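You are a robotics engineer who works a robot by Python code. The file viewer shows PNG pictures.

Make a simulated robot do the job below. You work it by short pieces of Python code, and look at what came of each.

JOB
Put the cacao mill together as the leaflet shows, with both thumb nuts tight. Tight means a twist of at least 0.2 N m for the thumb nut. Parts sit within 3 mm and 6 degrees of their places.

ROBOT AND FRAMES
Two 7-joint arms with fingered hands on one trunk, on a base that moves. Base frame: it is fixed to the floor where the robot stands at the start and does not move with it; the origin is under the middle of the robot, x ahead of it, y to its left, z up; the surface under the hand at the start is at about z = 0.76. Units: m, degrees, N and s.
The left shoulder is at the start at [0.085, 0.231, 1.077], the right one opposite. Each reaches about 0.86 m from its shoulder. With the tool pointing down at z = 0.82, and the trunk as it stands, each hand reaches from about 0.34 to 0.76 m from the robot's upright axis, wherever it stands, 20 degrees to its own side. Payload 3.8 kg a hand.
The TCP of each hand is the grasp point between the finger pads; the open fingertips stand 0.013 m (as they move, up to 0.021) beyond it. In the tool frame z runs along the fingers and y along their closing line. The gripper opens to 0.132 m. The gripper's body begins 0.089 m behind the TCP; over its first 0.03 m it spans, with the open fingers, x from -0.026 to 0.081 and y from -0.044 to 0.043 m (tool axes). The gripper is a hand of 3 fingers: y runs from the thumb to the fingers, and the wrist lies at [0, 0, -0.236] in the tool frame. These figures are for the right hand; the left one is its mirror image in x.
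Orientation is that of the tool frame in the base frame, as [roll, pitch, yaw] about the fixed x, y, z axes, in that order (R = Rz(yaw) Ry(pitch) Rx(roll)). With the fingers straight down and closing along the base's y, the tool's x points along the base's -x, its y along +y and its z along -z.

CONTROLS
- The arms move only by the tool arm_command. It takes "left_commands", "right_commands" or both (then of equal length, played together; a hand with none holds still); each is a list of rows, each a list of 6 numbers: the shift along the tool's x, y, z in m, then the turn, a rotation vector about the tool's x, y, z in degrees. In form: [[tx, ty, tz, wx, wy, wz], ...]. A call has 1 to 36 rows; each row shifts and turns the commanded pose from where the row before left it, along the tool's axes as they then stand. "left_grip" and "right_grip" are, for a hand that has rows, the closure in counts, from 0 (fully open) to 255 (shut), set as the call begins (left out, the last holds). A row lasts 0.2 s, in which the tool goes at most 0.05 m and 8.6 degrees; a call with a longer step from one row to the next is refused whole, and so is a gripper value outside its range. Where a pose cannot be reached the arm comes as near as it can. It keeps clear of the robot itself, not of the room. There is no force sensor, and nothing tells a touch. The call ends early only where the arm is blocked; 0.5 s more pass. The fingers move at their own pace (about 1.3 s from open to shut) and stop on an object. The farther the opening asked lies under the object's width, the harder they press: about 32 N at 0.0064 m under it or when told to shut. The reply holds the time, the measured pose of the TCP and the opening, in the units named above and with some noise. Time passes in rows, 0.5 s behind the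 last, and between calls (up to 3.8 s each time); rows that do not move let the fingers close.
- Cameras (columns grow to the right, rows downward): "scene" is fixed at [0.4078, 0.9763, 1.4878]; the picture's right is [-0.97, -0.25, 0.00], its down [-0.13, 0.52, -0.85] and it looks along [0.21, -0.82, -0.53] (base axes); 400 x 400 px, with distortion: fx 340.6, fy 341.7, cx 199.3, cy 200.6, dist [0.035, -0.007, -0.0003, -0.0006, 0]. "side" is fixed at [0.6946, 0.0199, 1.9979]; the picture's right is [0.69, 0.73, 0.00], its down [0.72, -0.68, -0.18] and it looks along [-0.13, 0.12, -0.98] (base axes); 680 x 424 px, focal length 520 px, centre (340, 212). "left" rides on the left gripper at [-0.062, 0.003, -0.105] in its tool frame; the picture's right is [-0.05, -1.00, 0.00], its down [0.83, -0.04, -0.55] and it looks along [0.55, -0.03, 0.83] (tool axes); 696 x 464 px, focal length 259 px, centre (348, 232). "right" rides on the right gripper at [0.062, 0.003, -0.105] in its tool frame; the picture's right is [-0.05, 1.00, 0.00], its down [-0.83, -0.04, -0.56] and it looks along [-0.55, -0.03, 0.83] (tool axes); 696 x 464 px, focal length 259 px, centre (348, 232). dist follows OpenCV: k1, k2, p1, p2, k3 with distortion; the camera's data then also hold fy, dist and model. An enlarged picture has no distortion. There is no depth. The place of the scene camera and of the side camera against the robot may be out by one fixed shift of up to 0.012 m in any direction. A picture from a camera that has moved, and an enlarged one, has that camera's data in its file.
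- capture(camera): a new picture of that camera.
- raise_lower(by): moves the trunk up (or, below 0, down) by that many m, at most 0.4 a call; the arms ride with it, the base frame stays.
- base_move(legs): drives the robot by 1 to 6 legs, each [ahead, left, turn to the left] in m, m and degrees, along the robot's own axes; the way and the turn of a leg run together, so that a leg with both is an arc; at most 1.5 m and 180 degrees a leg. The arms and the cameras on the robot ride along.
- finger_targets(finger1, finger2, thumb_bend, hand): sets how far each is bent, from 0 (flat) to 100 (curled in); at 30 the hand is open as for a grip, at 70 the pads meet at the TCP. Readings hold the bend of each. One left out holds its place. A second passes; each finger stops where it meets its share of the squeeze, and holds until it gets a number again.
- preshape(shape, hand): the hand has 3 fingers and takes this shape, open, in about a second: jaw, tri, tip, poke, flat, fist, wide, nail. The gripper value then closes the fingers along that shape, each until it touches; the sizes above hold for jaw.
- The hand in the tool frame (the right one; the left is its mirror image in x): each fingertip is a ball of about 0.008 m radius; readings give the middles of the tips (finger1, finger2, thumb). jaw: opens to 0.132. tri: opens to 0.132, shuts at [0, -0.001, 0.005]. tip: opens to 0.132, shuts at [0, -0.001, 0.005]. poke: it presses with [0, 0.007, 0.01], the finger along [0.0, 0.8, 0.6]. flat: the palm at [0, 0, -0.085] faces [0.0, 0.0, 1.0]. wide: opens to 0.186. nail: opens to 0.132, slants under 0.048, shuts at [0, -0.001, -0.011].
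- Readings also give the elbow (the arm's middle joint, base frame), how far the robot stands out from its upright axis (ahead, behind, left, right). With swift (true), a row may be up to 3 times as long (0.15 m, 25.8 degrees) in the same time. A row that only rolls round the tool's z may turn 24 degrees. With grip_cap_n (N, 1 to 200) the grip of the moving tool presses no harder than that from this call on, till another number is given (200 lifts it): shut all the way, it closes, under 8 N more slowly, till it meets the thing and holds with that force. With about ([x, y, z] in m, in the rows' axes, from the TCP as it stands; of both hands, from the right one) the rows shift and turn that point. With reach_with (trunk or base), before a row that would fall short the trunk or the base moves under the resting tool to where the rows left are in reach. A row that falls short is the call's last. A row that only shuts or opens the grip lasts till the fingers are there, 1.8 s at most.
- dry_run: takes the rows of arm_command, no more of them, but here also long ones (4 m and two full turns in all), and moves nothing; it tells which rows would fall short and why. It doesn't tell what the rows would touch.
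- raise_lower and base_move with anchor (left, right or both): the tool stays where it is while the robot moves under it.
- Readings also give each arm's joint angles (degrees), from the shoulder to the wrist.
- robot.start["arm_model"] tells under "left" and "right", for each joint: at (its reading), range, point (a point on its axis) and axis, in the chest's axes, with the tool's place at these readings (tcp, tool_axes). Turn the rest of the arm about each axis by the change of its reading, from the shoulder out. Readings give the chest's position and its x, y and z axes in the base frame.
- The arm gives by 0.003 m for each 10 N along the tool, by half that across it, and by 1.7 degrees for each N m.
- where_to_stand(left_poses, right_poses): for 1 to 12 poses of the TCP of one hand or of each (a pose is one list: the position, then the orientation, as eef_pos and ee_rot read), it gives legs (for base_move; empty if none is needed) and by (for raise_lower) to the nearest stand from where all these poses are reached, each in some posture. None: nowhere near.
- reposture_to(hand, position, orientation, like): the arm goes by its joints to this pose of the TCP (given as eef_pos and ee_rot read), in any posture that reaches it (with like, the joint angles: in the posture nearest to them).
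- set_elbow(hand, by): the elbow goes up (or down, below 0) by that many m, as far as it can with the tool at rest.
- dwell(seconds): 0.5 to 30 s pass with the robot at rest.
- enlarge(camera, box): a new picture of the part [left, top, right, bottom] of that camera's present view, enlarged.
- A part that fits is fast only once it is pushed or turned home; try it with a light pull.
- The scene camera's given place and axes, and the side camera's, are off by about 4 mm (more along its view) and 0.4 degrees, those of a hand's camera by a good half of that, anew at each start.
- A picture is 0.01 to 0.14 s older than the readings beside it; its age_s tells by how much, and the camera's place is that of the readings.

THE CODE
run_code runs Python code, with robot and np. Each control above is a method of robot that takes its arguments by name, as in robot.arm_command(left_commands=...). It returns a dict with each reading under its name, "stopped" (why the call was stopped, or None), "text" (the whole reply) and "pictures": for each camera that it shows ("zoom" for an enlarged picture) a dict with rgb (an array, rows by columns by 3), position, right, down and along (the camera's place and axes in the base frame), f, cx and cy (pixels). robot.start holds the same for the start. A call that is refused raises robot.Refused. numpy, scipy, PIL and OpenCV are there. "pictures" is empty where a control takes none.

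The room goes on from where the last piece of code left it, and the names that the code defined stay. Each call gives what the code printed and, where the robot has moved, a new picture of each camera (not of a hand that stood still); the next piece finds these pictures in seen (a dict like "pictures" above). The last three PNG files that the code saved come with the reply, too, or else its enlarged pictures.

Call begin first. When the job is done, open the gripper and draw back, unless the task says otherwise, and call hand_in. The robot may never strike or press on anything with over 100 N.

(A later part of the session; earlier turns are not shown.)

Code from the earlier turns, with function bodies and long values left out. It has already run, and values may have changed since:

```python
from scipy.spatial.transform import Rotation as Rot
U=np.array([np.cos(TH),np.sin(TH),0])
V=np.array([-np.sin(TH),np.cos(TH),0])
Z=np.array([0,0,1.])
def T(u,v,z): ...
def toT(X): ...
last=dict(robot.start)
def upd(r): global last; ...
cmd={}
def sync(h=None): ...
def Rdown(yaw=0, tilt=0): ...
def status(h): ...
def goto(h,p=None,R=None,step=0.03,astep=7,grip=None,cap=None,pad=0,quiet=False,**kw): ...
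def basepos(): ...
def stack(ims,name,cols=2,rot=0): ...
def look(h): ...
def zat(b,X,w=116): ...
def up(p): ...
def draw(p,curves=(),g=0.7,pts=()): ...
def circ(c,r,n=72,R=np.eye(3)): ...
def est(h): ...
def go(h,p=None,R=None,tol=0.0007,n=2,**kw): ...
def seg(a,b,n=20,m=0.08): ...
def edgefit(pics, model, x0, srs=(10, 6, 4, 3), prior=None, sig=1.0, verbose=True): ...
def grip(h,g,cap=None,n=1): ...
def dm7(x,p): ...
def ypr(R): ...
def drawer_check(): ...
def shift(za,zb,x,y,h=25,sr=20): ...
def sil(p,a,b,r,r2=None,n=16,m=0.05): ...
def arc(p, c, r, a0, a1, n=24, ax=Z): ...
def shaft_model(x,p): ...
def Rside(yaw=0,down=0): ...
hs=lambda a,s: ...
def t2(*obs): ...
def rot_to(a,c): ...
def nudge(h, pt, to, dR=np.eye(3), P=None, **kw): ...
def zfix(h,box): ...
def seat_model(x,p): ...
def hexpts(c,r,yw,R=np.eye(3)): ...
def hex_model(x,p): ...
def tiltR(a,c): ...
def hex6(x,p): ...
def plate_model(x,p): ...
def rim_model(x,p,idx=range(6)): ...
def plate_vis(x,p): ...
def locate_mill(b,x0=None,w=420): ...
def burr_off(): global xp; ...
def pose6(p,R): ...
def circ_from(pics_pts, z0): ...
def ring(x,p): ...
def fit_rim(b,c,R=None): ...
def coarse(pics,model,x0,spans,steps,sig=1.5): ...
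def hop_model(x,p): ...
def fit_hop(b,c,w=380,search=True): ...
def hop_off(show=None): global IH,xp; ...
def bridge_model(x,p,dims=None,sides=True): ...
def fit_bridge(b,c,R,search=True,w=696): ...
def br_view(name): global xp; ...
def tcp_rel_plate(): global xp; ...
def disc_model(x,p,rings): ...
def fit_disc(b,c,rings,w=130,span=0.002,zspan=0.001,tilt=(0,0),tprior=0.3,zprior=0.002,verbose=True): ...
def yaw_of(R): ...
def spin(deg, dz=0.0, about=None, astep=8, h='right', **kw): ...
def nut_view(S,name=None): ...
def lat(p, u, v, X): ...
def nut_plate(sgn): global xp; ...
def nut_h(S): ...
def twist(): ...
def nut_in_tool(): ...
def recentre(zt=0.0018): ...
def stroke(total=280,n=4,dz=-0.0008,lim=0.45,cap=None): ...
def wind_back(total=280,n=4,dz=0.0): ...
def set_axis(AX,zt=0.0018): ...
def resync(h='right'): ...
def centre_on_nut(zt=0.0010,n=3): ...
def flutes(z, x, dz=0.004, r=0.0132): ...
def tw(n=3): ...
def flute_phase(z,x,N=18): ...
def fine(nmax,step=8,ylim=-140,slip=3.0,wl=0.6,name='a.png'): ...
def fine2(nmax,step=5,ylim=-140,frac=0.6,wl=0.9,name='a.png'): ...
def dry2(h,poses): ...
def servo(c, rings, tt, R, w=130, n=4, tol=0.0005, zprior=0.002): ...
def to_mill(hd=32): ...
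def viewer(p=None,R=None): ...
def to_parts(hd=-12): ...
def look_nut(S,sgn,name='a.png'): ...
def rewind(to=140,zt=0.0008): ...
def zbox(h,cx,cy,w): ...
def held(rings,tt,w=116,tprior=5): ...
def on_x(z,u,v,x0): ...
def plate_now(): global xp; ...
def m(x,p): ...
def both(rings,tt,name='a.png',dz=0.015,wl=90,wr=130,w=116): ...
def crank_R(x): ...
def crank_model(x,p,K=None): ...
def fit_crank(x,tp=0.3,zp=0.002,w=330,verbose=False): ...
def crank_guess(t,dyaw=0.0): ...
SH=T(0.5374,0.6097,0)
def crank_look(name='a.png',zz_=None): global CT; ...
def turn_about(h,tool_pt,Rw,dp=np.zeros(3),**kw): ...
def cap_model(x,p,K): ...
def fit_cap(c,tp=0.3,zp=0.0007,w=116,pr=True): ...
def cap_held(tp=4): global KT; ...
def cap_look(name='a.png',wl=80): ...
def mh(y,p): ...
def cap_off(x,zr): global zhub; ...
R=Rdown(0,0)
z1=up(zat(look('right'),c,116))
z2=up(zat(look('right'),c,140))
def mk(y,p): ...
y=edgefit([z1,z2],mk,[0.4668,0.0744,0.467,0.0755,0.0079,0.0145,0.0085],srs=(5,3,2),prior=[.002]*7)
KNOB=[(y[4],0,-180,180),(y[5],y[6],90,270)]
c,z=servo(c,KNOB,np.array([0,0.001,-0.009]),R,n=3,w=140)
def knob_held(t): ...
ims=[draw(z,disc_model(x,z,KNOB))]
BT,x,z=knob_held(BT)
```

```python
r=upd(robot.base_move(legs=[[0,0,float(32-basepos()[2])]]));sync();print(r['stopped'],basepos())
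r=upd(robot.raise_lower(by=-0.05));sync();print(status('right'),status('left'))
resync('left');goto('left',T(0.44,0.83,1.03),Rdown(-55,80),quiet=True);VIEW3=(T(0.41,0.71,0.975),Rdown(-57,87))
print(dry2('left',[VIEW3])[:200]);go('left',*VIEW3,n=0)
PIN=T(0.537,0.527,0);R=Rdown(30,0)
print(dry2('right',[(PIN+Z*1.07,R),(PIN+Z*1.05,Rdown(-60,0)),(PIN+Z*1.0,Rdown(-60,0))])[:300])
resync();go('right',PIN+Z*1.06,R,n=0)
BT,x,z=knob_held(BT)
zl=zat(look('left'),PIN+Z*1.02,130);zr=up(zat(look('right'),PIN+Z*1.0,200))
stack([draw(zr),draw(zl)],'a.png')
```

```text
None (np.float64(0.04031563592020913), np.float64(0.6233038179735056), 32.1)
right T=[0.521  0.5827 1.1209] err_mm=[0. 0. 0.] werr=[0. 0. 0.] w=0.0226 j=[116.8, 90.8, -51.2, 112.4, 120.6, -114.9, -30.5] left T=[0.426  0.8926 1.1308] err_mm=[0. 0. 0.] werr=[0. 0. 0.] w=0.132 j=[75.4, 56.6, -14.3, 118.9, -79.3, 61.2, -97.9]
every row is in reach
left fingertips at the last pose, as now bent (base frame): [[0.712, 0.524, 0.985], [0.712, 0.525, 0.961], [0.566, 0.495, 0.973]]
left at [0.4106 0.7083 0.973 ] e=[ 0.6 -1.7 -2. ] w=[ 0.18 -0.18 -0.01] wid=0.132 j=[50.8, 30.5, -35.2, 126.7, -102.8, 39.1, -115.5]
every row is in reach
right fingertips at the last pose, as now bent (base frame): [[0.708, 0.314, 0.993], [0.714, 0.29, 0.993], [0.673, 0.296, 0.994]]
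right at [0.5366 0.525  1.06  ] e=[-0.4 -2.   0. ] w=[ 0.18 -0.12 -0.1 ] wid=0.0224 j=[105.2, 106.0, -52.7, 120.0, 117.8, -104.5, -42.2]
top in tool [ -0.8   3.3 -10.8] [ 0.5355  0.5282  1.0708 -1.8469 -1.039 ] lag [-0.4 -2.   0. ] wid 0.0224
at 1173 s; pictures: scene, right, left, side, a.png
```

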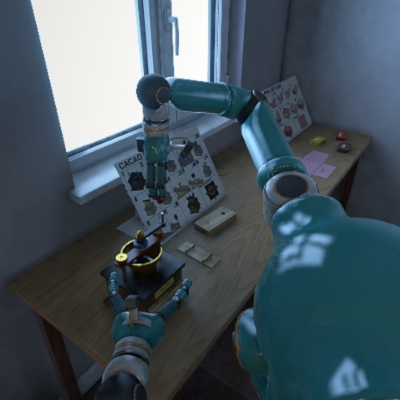

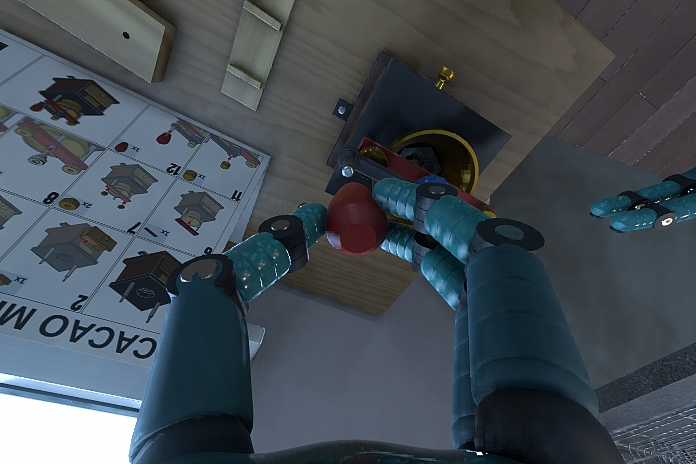

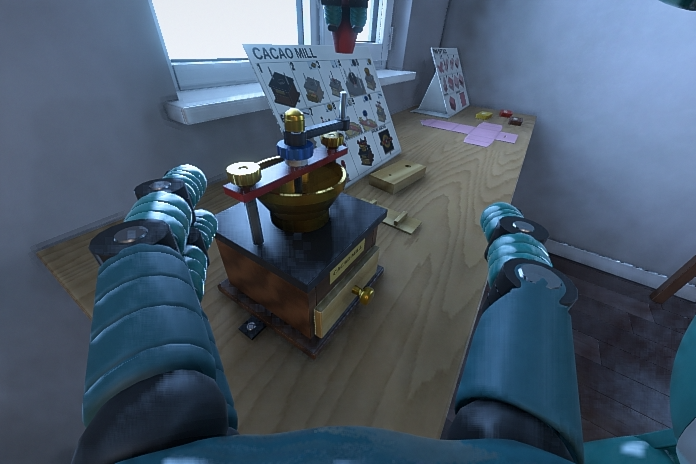

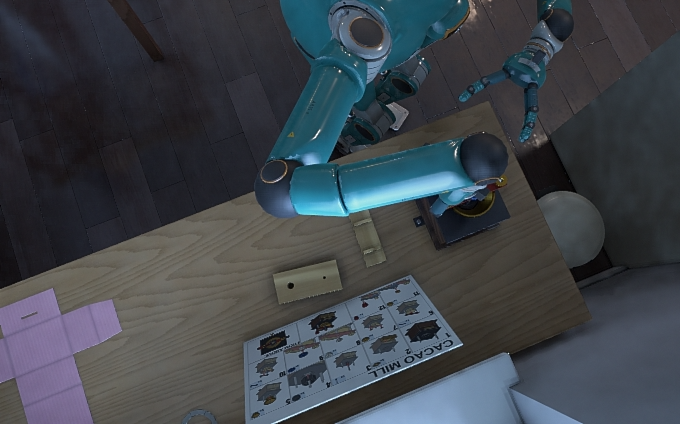

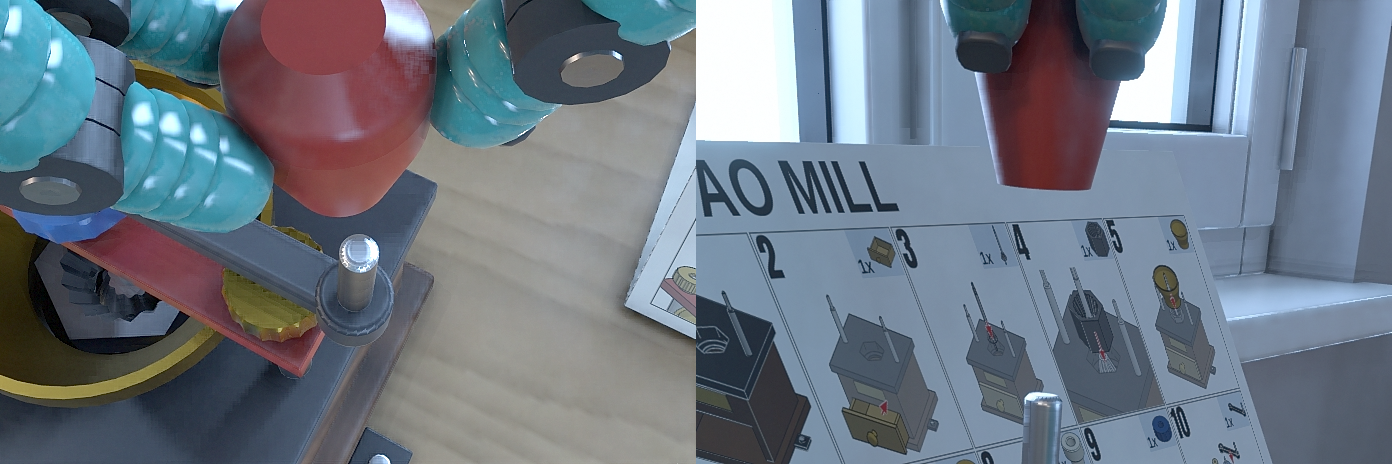

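```python
l=look('left');zp=zat(l,PIN+Z*0.982,70);zk=zat(l,PIN+Z*1.04,70)
b=look('right');zq=up(zat(b,PIN+Z*0.985,70))
stack([draw(zp),draw(zk),draw(zq),draw(zr,[seg(T(*x[:3]),T(*x[:3])-Z*0.043),circ(T(*x[:3])-Z*0.043,0.0088)])],'a.png')
```

```text
at 1173 s; pictures: a.png
```

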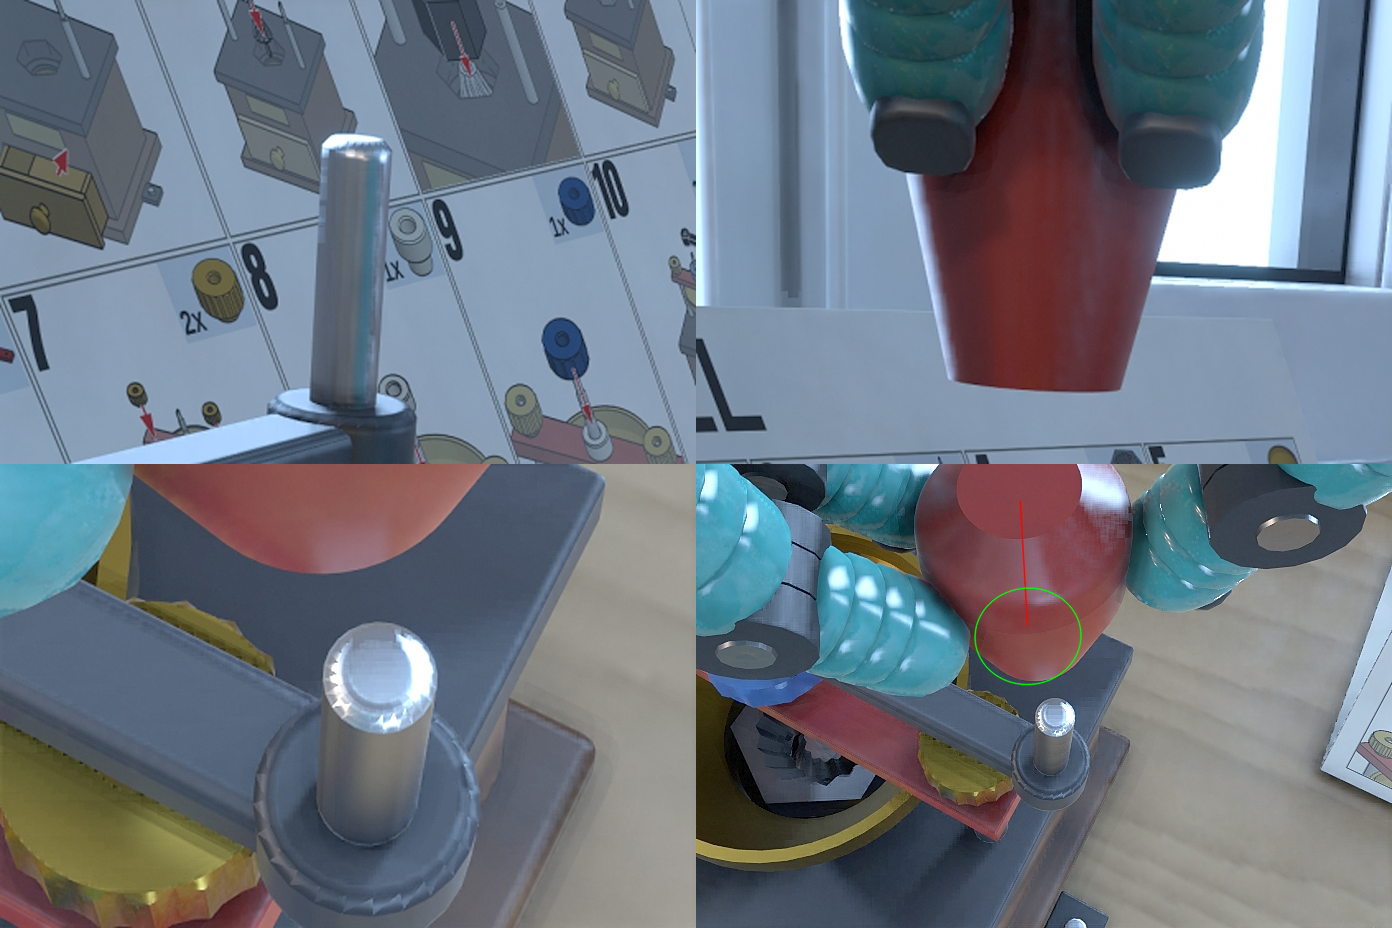

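```python
pt,z_=t2((zp,357,146),(zq,380,679-464));pb,z2_=t2((zp,344,400),(zq,367,797-464));print('pin top',pt,z_,'base',pb,z2_,'lean deg',np.degrees((pt-pb)[:2]/(pt[2]-pb[2])))
kb,z_=t2((zk,1035-696,384),(zr,339,172));print('knob bottom',kb,z_)
# knob lean: left view from two heights, right view from top and bottom
X=T(*kb);a1,h1,nl=lat(zk,1035-696,384,X);a2,h2,_=lat(zk,(911+1172)/2-696,195,X)
b1,g1,nr=lat(zr,339,172,X);b2,g2,_=lat(zr,323,26,X)
print(np.degrees((a2-a1)/(h2-h1)),np.degrees((b2-b1)/0.043),toT(nl),toT(nr))
kl=np.linalg.solve(np.array([nl[:2],nr[:2]]),[(a2-a1)/(h2-h1),(b2-b1)/0.043]);print('knob lean',np.degrees(toT(np.r_[kl,0])))
```

```text
pin top [0.5384 0.5246 0.9889] [0.9907 0.9872] base [0.5382 0.5257 0.9619] [0.9637 0.9602] lean deg [ 0.3597 -2.3118]
knob bottom [0.5376 0.528  1.0255] [1.0276 1.0234]
0.0585370172002249 -1.6966260442304009 [-0.8305 -0.557   0.    ] [ 0.4992 -0.8665  0.    ]
knob lean [-0.9981  1.383   0.    ]
at 1173 s; pictures: none, as the robot has not moved
```

```python
P,Q=est('right');KB=Q.T@(T(0.5376,0.528,1.0276)-P);print(KB*1e3)
def unit(a): return a/np.linalg.norm(a)
nk=unit(Z+np.radians(-1.0)*U+np.radians(1.4)*V);npn=unit(Z+np.radians(0.36)*U+np.radians(-2.3)*V)
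k=np.cross(nk,npn);Rw=Rot.from_rotvec(unit(k)*np.arcsin(np.linalg.norm(k))).as_matrix()
resync();R=Rw@Q;PT=T(0.5384,0.5246,0.9907)
go('right',PT+npn*0.006-R@KB,R,step=0.008,n=1)
def knob_look(name='a.png',zc=0.985):
    global BT
    BT,x,z=knob_held(BT);zl=zat(look('left'),PIN+Z*zc,90);zr=up(zat(look('right'),PIN+Z*zc,100));ims=[draw(zr),draw(zl)]
    if name: stack(ims,name)
    return x,zr,zl,ims
x,zr,zl,_=knob_look()
```

```text
[-2.2975  2.0519 32.4326]
right at [0.5384 0.5186 1.0286] e=[ 0.2 -0.7 -0.3] w=[-0.05 -0.03 -0.07] wid=0.0224 j=[100.3, 111.6, -55.5, 122.6, 118.1, -94.8, -47.4]
top in tool [ -0.8   3.3 -10.8] [ 0.5376  0.5211  1.0396 -0.2133  2.647 ] lag [ 0.2 -0.7 -0.3] wid 0.0224
at 1175 s; pictures: scene, right, side, a.png
```

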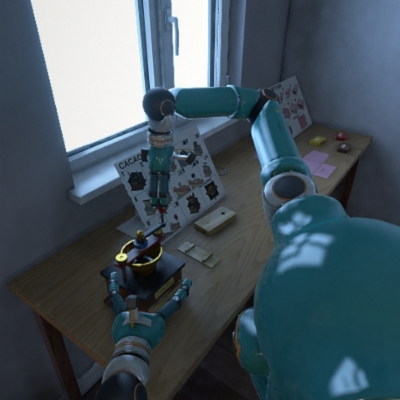

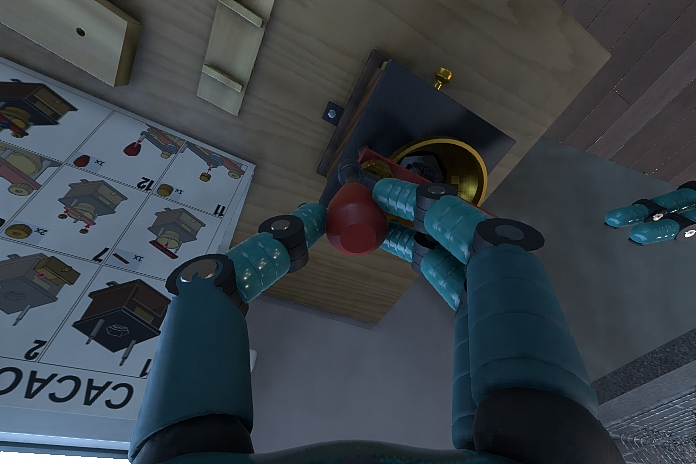

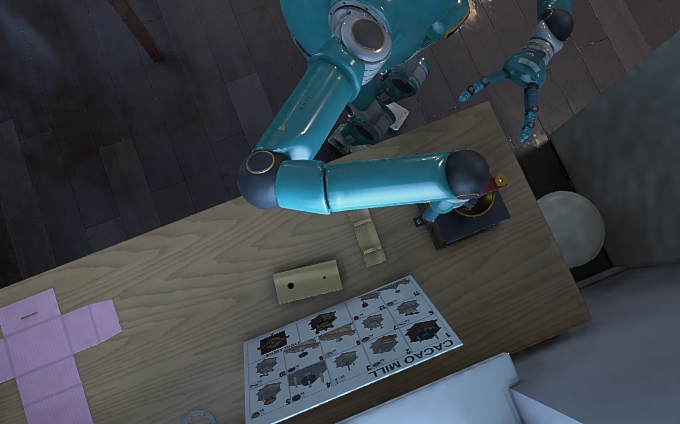

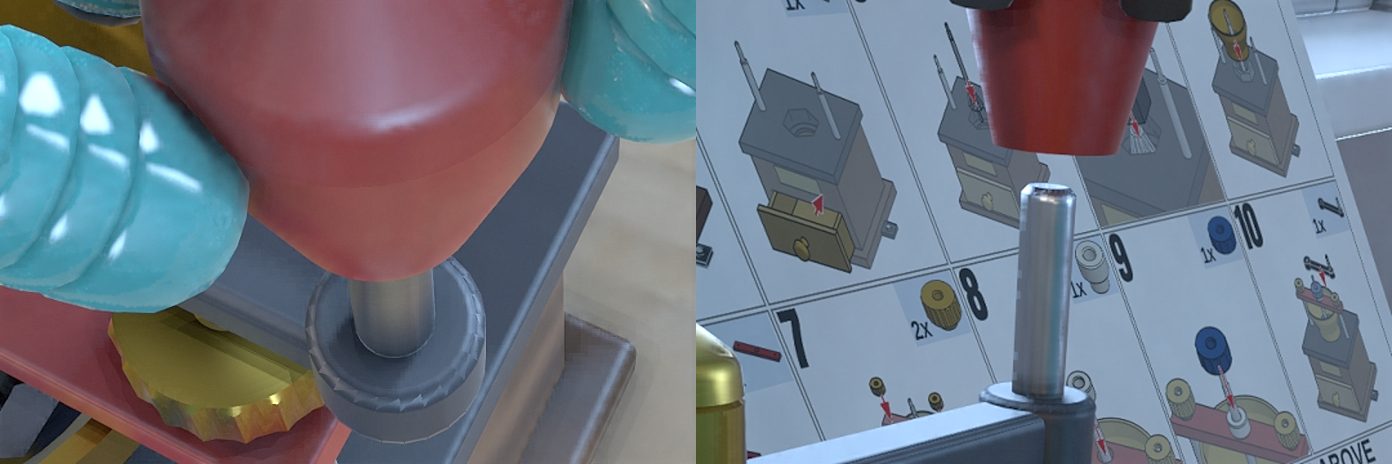

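```python
goto('right',cmd['right'][0]+U*0.0008-V*0.0002-npn*0.003,R,quiet=True,pad=1)
x,zr,zl,ims=knob_look(None);B0=BT.copy()
for dz in (0.002,0.002,0.003,0.004):
    goto('right',cmd['right'][0]-npn*dz,R,step=0.003,quiet=True,pad=1)
    x,zr,zl,im=knob_look(None,0.978)
    if np.linalg.norm(BT-B0)>0.0013: print('shifted');break
stack(ims+im,'a.png')
```

```text
top in tool [ -0.9   3.3 -10.7] [ 0.5387  0.5208  1.0359 -0.5602  2.6206] lag [ 0.4 -0.9 -0.8] wid 0.0224
top in tool [ -0.8   3.3 -10.8] [ 0.5394  0.5213  1.0341 -0.3398  2.6294] lag [ 1.3 -0.5 -0.8] wid 0.0224
top in tool [ -0.9   3.3 -10.8] [ 0.5384  0.5205  1.0318 -0.0619  2.8183] lag [ 0.2 -1.4 -1.1] wid 0.0224
top in tool [ -0.6   3.2 -10.9] [ 0.5377  0.5214  1.0287 -0.4988  3.5009] lag [-0.4 -0.4 -1.2] wid 0.0224
top in tool [ -0.8   3.3 -10.8] [ 0.5376  0.5221  1.0247 -0.3725  3.1265] lag [-0.6  0.  -1.2] wid 0.0224
at 1178 s; pictures: scene, right, side, a.png
```

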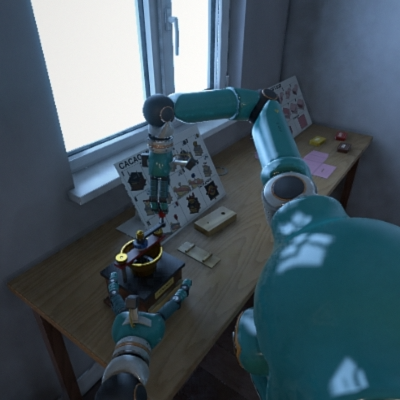

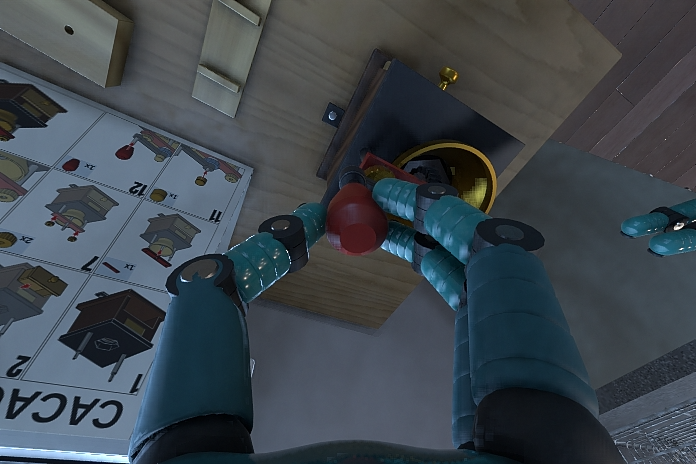

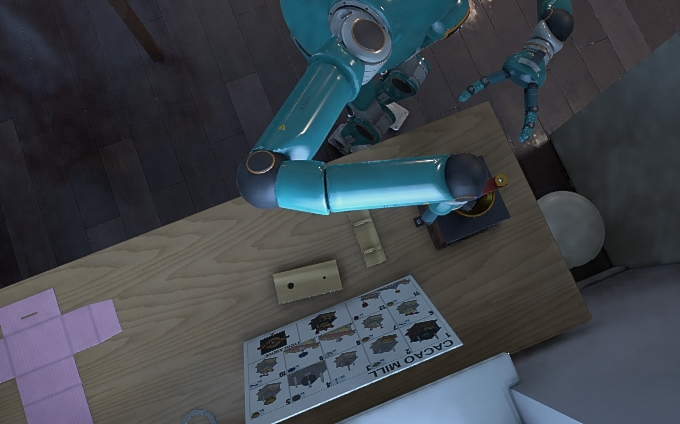

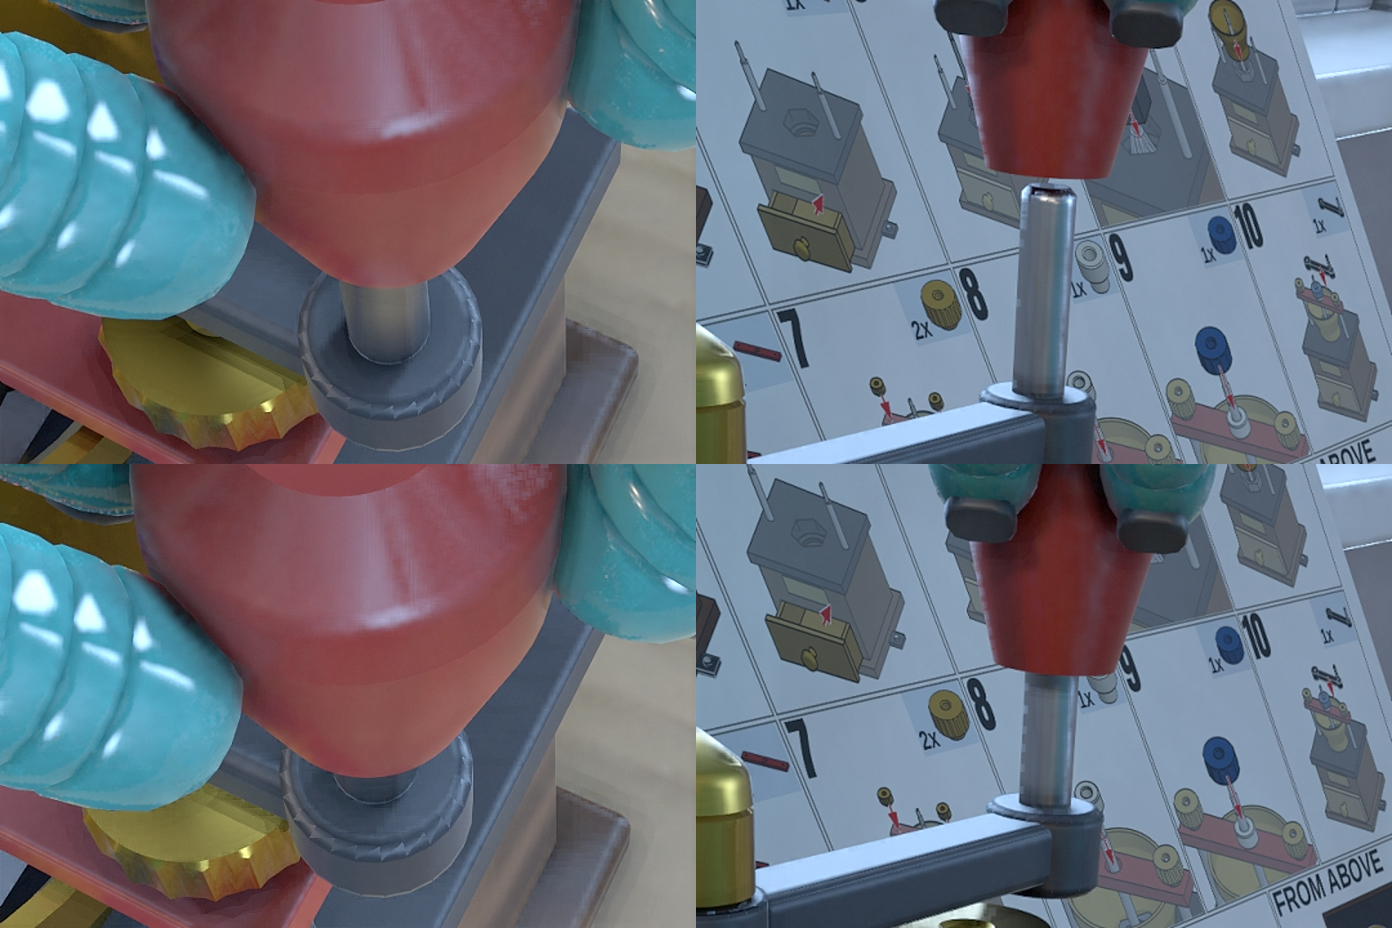

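```python
ims=[]
for dz in (0.005,0.005,0.004,0.0025):
    goto('right',cmd['right'][0]-npn*dz,R,step=0.003,quiet=True,pad=1)
    x,zr,zl,im=knob_look(None,0.972);ims=ims[-2:]+im
    if np.linalg.norm(BT-B0)>0.0013: print('shifted');break
stack(ims,'a.png')
```

```text
top in tool [ -0.3   2.5 -10.8] [ 0.5379  0.5204  1.0199 -1.0025  4.8573] lag [-0.1 -1.  -1. ] wid 0.0217
top in tool [ -0.3   2.5 -10.9] [ 0.5383  0.5215  1.0157 -0.8474  4.7565] lag [ 0.3 -0.1 -0.2] wid 0.0217
top in tool [ -0.4   2.6 -10.9] [ 0.5381  0.5214  1.0119 -0.8659  4.7097] lag [ 0.1 -0.4 -0. ] wid 0.0218
top in tool [ -0.5   2.6 -10.8] [ 0.5375  0.5217  1.0079 -0.9501  4.6141] lag [-0.6 -0.3 -1.4] wid 0.0218
at 1181 s; pictures: scene, right, side, a.png
```

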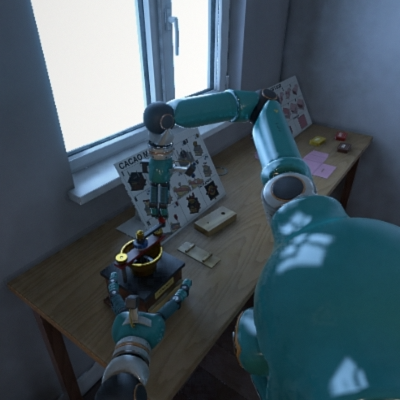

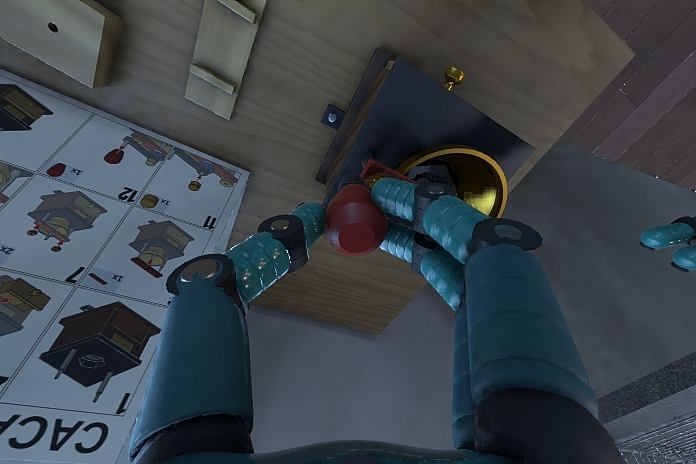

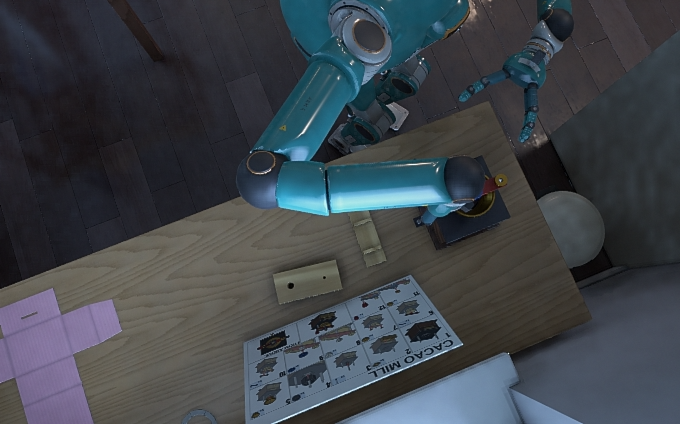

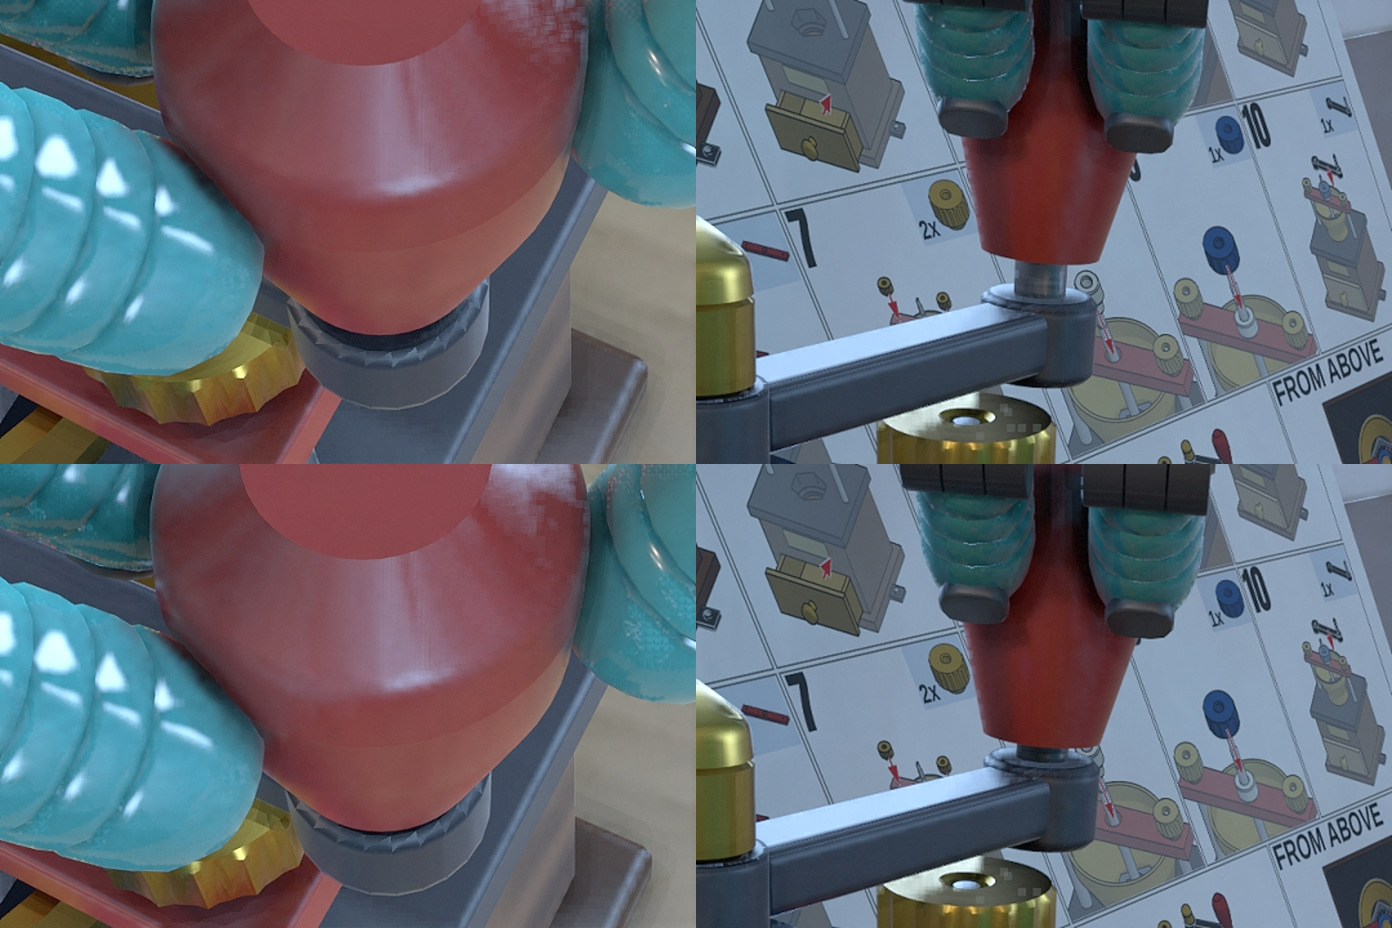

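```python
goto('right',cmd['right'][0]+V*0.0012-Z*0.002,R,quiet=True,pad=1)
x,zr,zl,ims=knob_look(None,0.972)
grip('right',178,cap=6,n=3)
resync();goto('right',cmd['right'][0]+Z*0.05,Rdown(30,0),step=0.012,quiet=True)
l=look('left');stack(ims+[draw(zat(l,PIN+Z*0.982,90)),draw(zat(l,SH+Z*0.96-V*0.02,200))],'a.png')
```

```text
top in tool [ -0.5   2.6 -10.8] [ 0.538   0.5224  1.0064 -0.9202  4.5353] lag [-0.1 -0.8 -1. ] wid 0.0218
grip 178 w 0.0387 [58.0, 58.0, 59.0] [[0.0125, 0.0277, 0.0051], [-0.0117, 0.028, 0.0049], [-0.0002, -0.0292, 0.0044]] None
at 1184 s; pictures: scene, right, side, a.png
```

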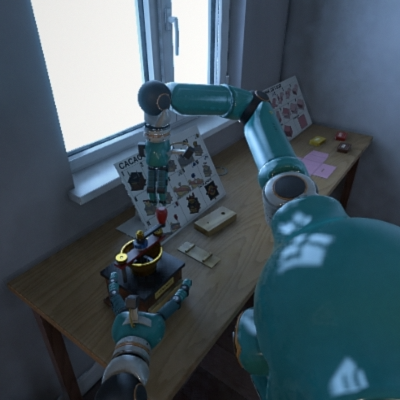

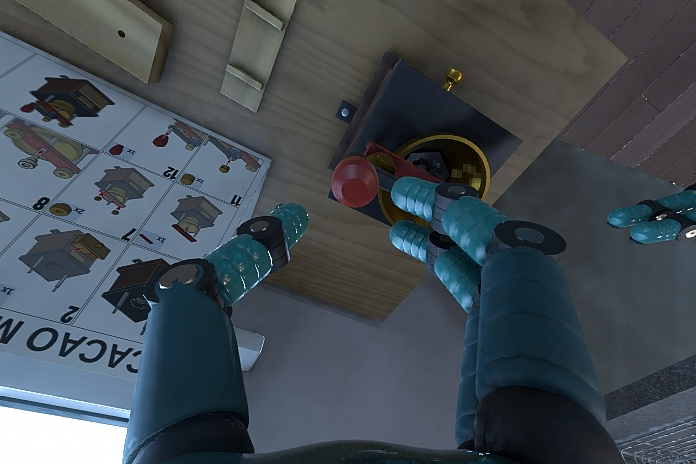

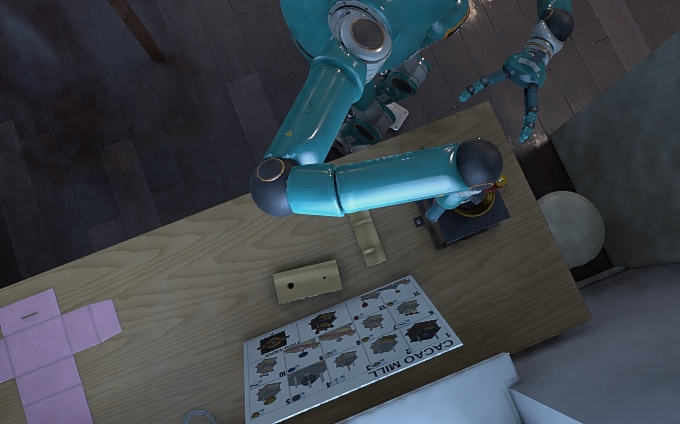

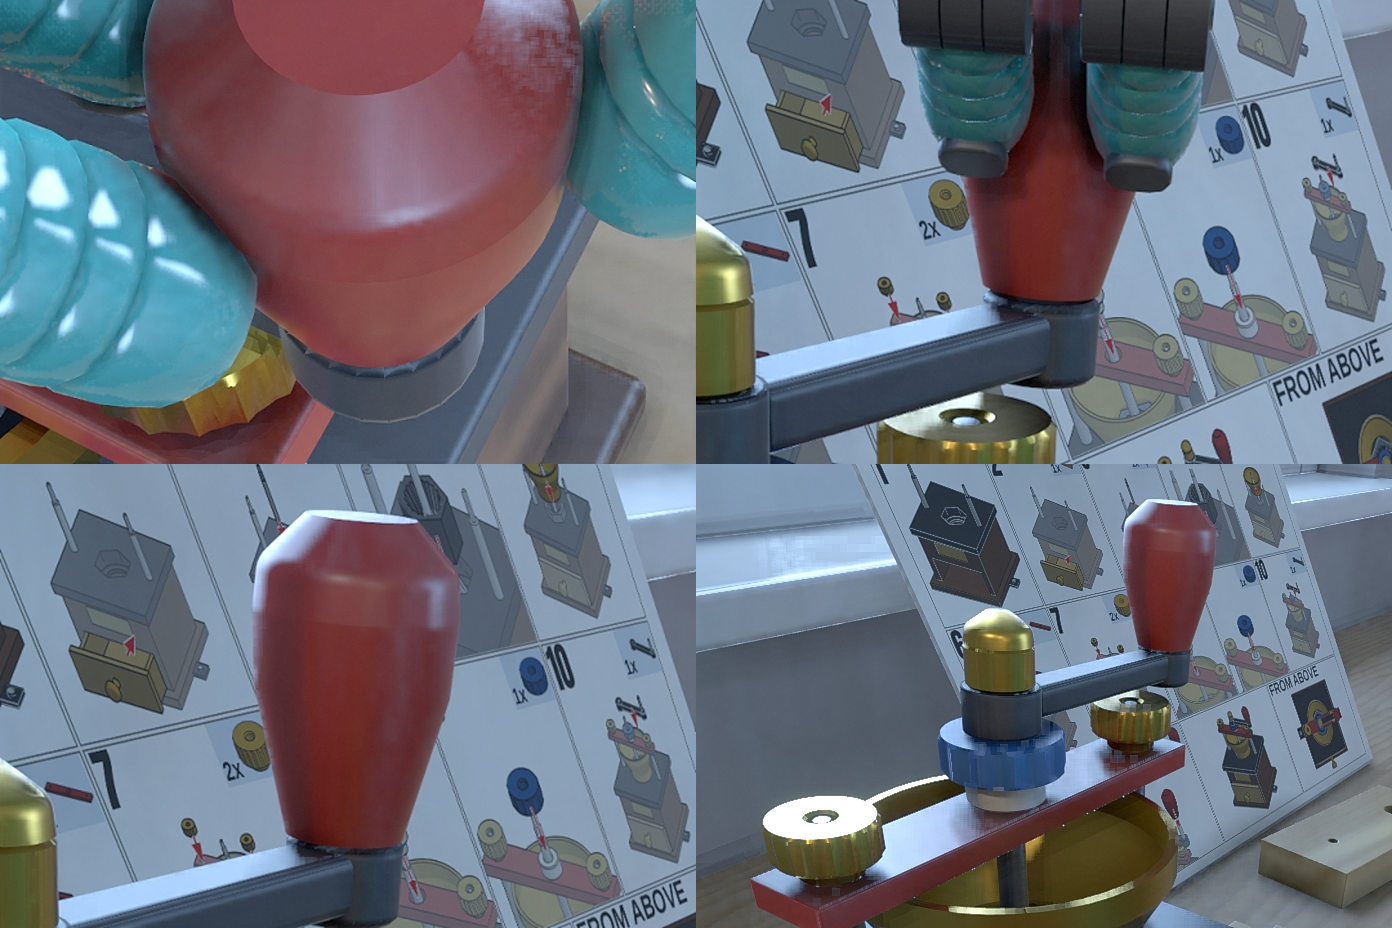

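```python
resync('right')
print(status())
r=goto('right',T(0.535,0.53,1.09),Rdown(30,0))
print(status())
```

```text
Traceback (most recent call last):
  File "code217", line 2, in <module>
    print(status())
          ~~~~~~^^
TypeError: status() missing 1 required positional argument: 'h'
at 1184 s; pictures: none, as the robot has not moved
```

```python
print(status('right'))
r=goto('right',T(0.535,0.53,1.09),Rdown(30,0))
print(status('right'))
```

```text
right T=[0.5392 0.52   1.0457] err_mm=[-0.7 -0.1  0.2] werr=[-0.  0.  0.] w=0.0387 j=[101.6, 107.5, -51.9, 121.1, 116.9, -102.0, -43.9]
right T=[0.5329 0.5305 1.0904] err_mm=[-2.1  0.5  0.4] werr=[-0.1  0.3  0.3] w=0.0387 j=[106.5, 102.0, -47.7, 116.1, 119.8, -111.0, -39.8]
right T=[0.5329 0.5305 1.0904] err_mm=[-2.1  0.5  0.4] werr=[-0.1  0.3  0.3] w=0.0387 j=[106.5, 102.0, -47.7, 116.1, 119.8, -111.0, -39.8]
at 1185 s; pictures: scene, right, side
```

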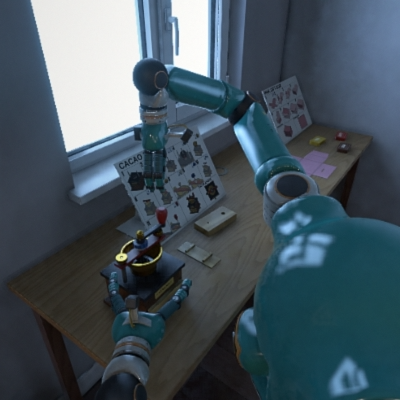

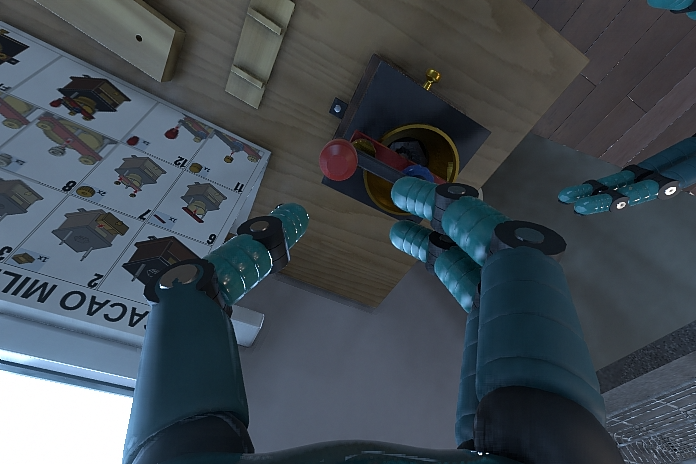

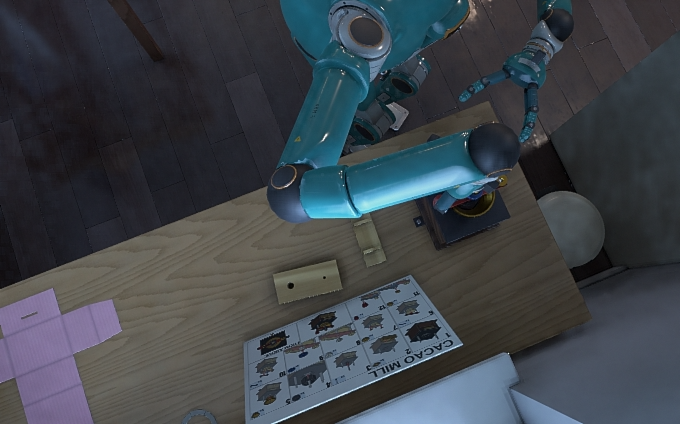

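```python
from PIL import Image
a=robot.capture(camera='left')['pictures']['left']['rgb']
Image.fromarray(a).save('fin_left.png')
b=robot.enlarge(camera='scene',box=[90,190,200,320])['pictures']['zoom']['rgb']
Image.fromarray(b).save('fin_scene.png')
c=robot.enlarge(camera='side',box=[235,270,470,424])['pictures']['zoom']['rgb']
Image.fromarray(c[::-1,::-1]).save('fin_leaf.png')
```

```text
at 1185 s; pictures: fin_left.png, fin_scene.png, fin_leaf.png
```

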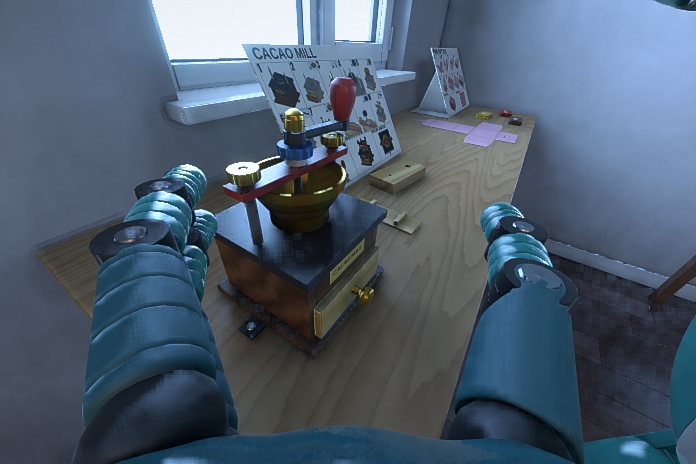

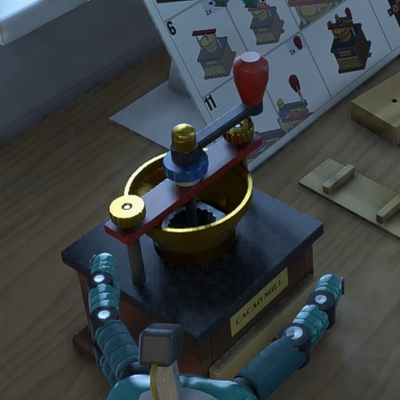

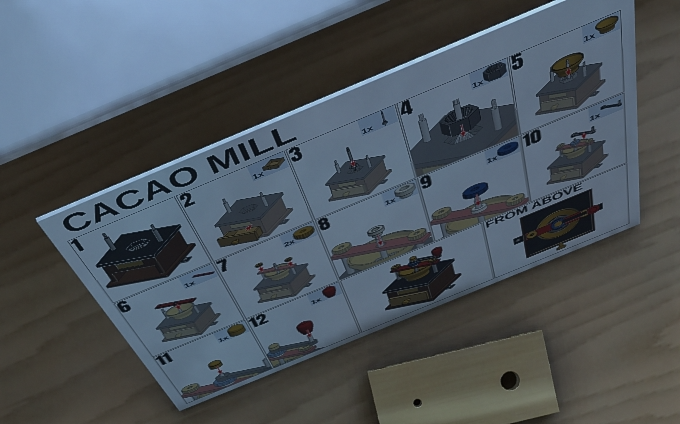

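```python
a=robot.enlarge(camera='left',box=[255,230,435,350])['pictures']['zoom']['rgb']
Image.fromarray(a).save('fin_drawer.png')
b=robot.enlarge(camera='left',box=[205,70,385,200])['pictures']['zoom']['rgb']
Image.fromarray(b).save('fin_top.png')
c=robot.enlarge(camera='side',box=[245,300,355,368])['pictures']['zoom']['rgb']
Image.fromarray(c[::-1,::-1]).save('fin_leaf.png')
```

```text
at 1185 s; pictures: fin_drawer.png, fin_top.png, fin_leaf.png
```

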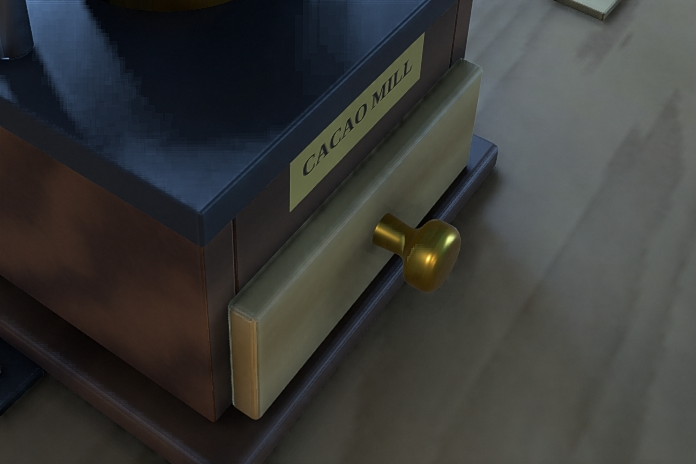

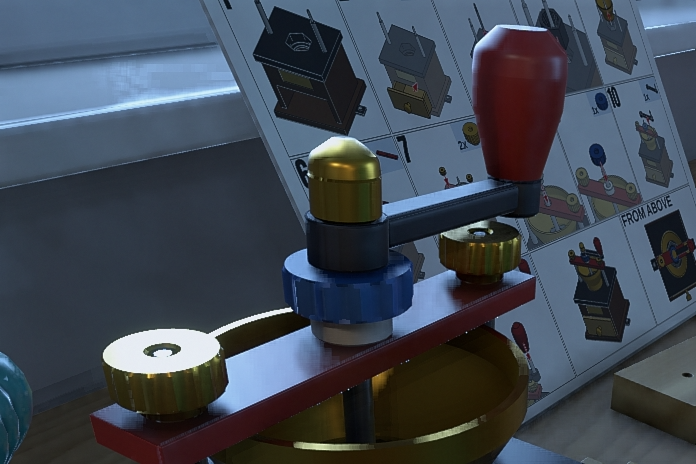

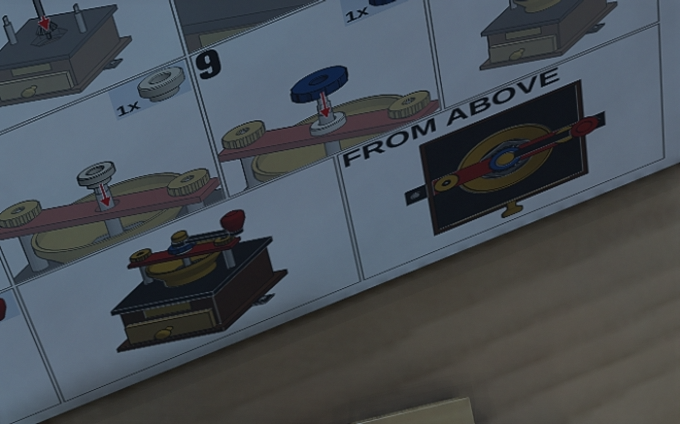

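```python
resync('left')
print(status('left'))
goto('left',T(0.42,0.78,1.01),Rdown(-56,83))
goto('left',T(0.44,0.83,1.03),Rdown(-55,80))
goto('left',T(0.42,0.90,1.11),Rdown(-45,70))
resync('right')
print(dry2('right',[(T(0.50,0.53,1.11),Rdown(30,0)),(T(0.44,0.50,1.12),Rdown(30,0))]))
```

```text
left T=[0.4106 0.7084 0.9726] err_mm=[-0.3 -0.1 -0.9] werr=[-0.  -0.1  0. ] w=0.132 j=[50.9, 30.5, -35.1, 126.6, -102.7, 39.2, -115.5]
left T=[0.4213 0.7817 1.0076] err_mm=[ 1.3  1.7 -2.4] werr=[-0.1 -0.2  0.1] w=0.132 j=[55.8, 39.2, -25.5, 124.5, -88.8, 45.1, -116.6]
left T=[0.44   0.8324 1.0288] err_mm=[ 0.   2.4 -1.2] werr=[-0.3 -0.1 -0.3] w=0.132 j=[60.0, 42.9, -20.5, 118.0, -80.3, 50.8, -120.0]
left T=[0.4202 0.9023 1.1078] err_mm=[ 0.2  2.3 -2.2] werr=[-0.3 -0.3 -0.3] w=0.132 j=[70.3, 58.0, -13.5, 121.0, -79.7, 58.6, -99.8]
every row is in reach
right fingertips at the last pose, as now bent (base frame): [[0.574, 0.334, 1.115], [0.597, 0.337, 1.115], [0.594, 0.279, 1.115]]
at 1188 s; pictures: scene, left, side
```

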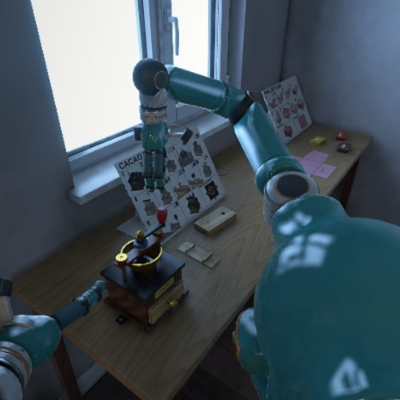

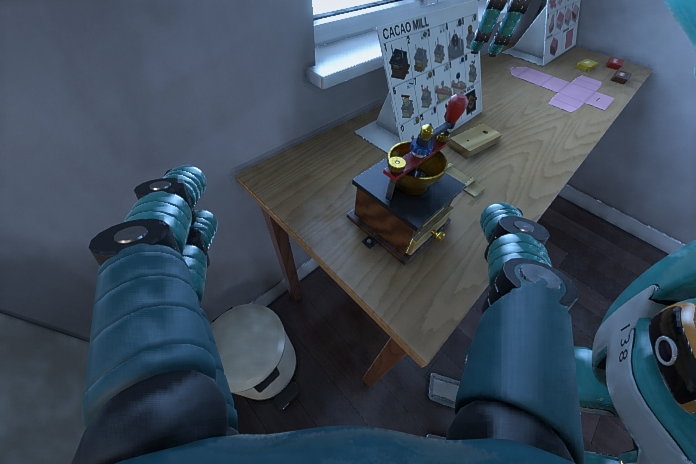

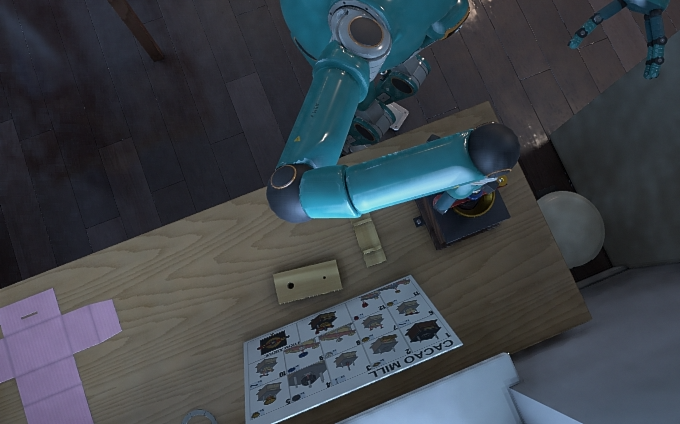

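```python
goto('right',T(0.50,0.53,1.11),Rdown(30,0))
goto('right',T(0.44,0.50,1.12),Rdown(30,0))
print(dry2('right',[(T(0.42,0.36,1.12),Rdown(20,0))]))
goto('right',T(0.42,0.36,1.12),Rdown(20,0))
grip('right',0,200,6)
robot.dwell(seconds=3)
print(status('right'))
b=robot.enlarge(camera='left',box=[335,85,515,265])['pictures']['zoom']['rgb']
Image.fromarray(b).save('fin_mill.png')
c=robot.enlarge(camera='side',box=[400,150,540,260])['pictures']['zoom']['rgb']
Image.fromarray(c[::-1,::-1]).save('fin_above.png')
```

```text
right T=[0.4998 0.5286 1.1101] err_mm=[-0.2 -1.4  0.1] werr=[ 0.  -0.2 -0.1] w=0.0387 j=[109.8, 102.6, -44.6, 120.0, 125.2, -113.3, -33.1]
right T=[0.4389 0.4999 1.1177] err_mm=[-1.1 -0.1 -2.3] werr=[ 0.1 -0.3 -0.1] w=0.0387 j=[112.0, 110.9, -39.9, 129.0, 135.9, -112.8, -28.7]
every row is in reach
right fingertips at the last pose, as now bent (base frame): [[0.509, 0.213, 1.115], [0.533, 0.212, 1.115], [0.52, 0.156, 1.115]]
right T=[0.4187 0.3596 1.1191] err_mm=[-1.3 -0.4 -0.9] werr=[-0.2 -0.4 -0.1] w=0.0387 j=[112.2, 145.6, -49.1, 127.7, 134.4, -115.4, -56.0]
grip 0 w 0.131 [30.0, 30.0, 30.0] [[0.0118, 0.0736, 0.0054], [-0.0116, 0.0742, 0.0053], [0.0004, -0.0754, 0.0036]] None
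right T=[0.4186 0.3595 1.1191] err_mm=[-1.4 -0.5 -0.9] werr=[-0.3 -0.4 -0.1] w=0.131 j=[112.1, 145.5, -49.1, 127.8, 134.4, -115.4, -55.9]
at 1197 s; pictures: scene, right, side, fin_mill.png, fin_above.png
```

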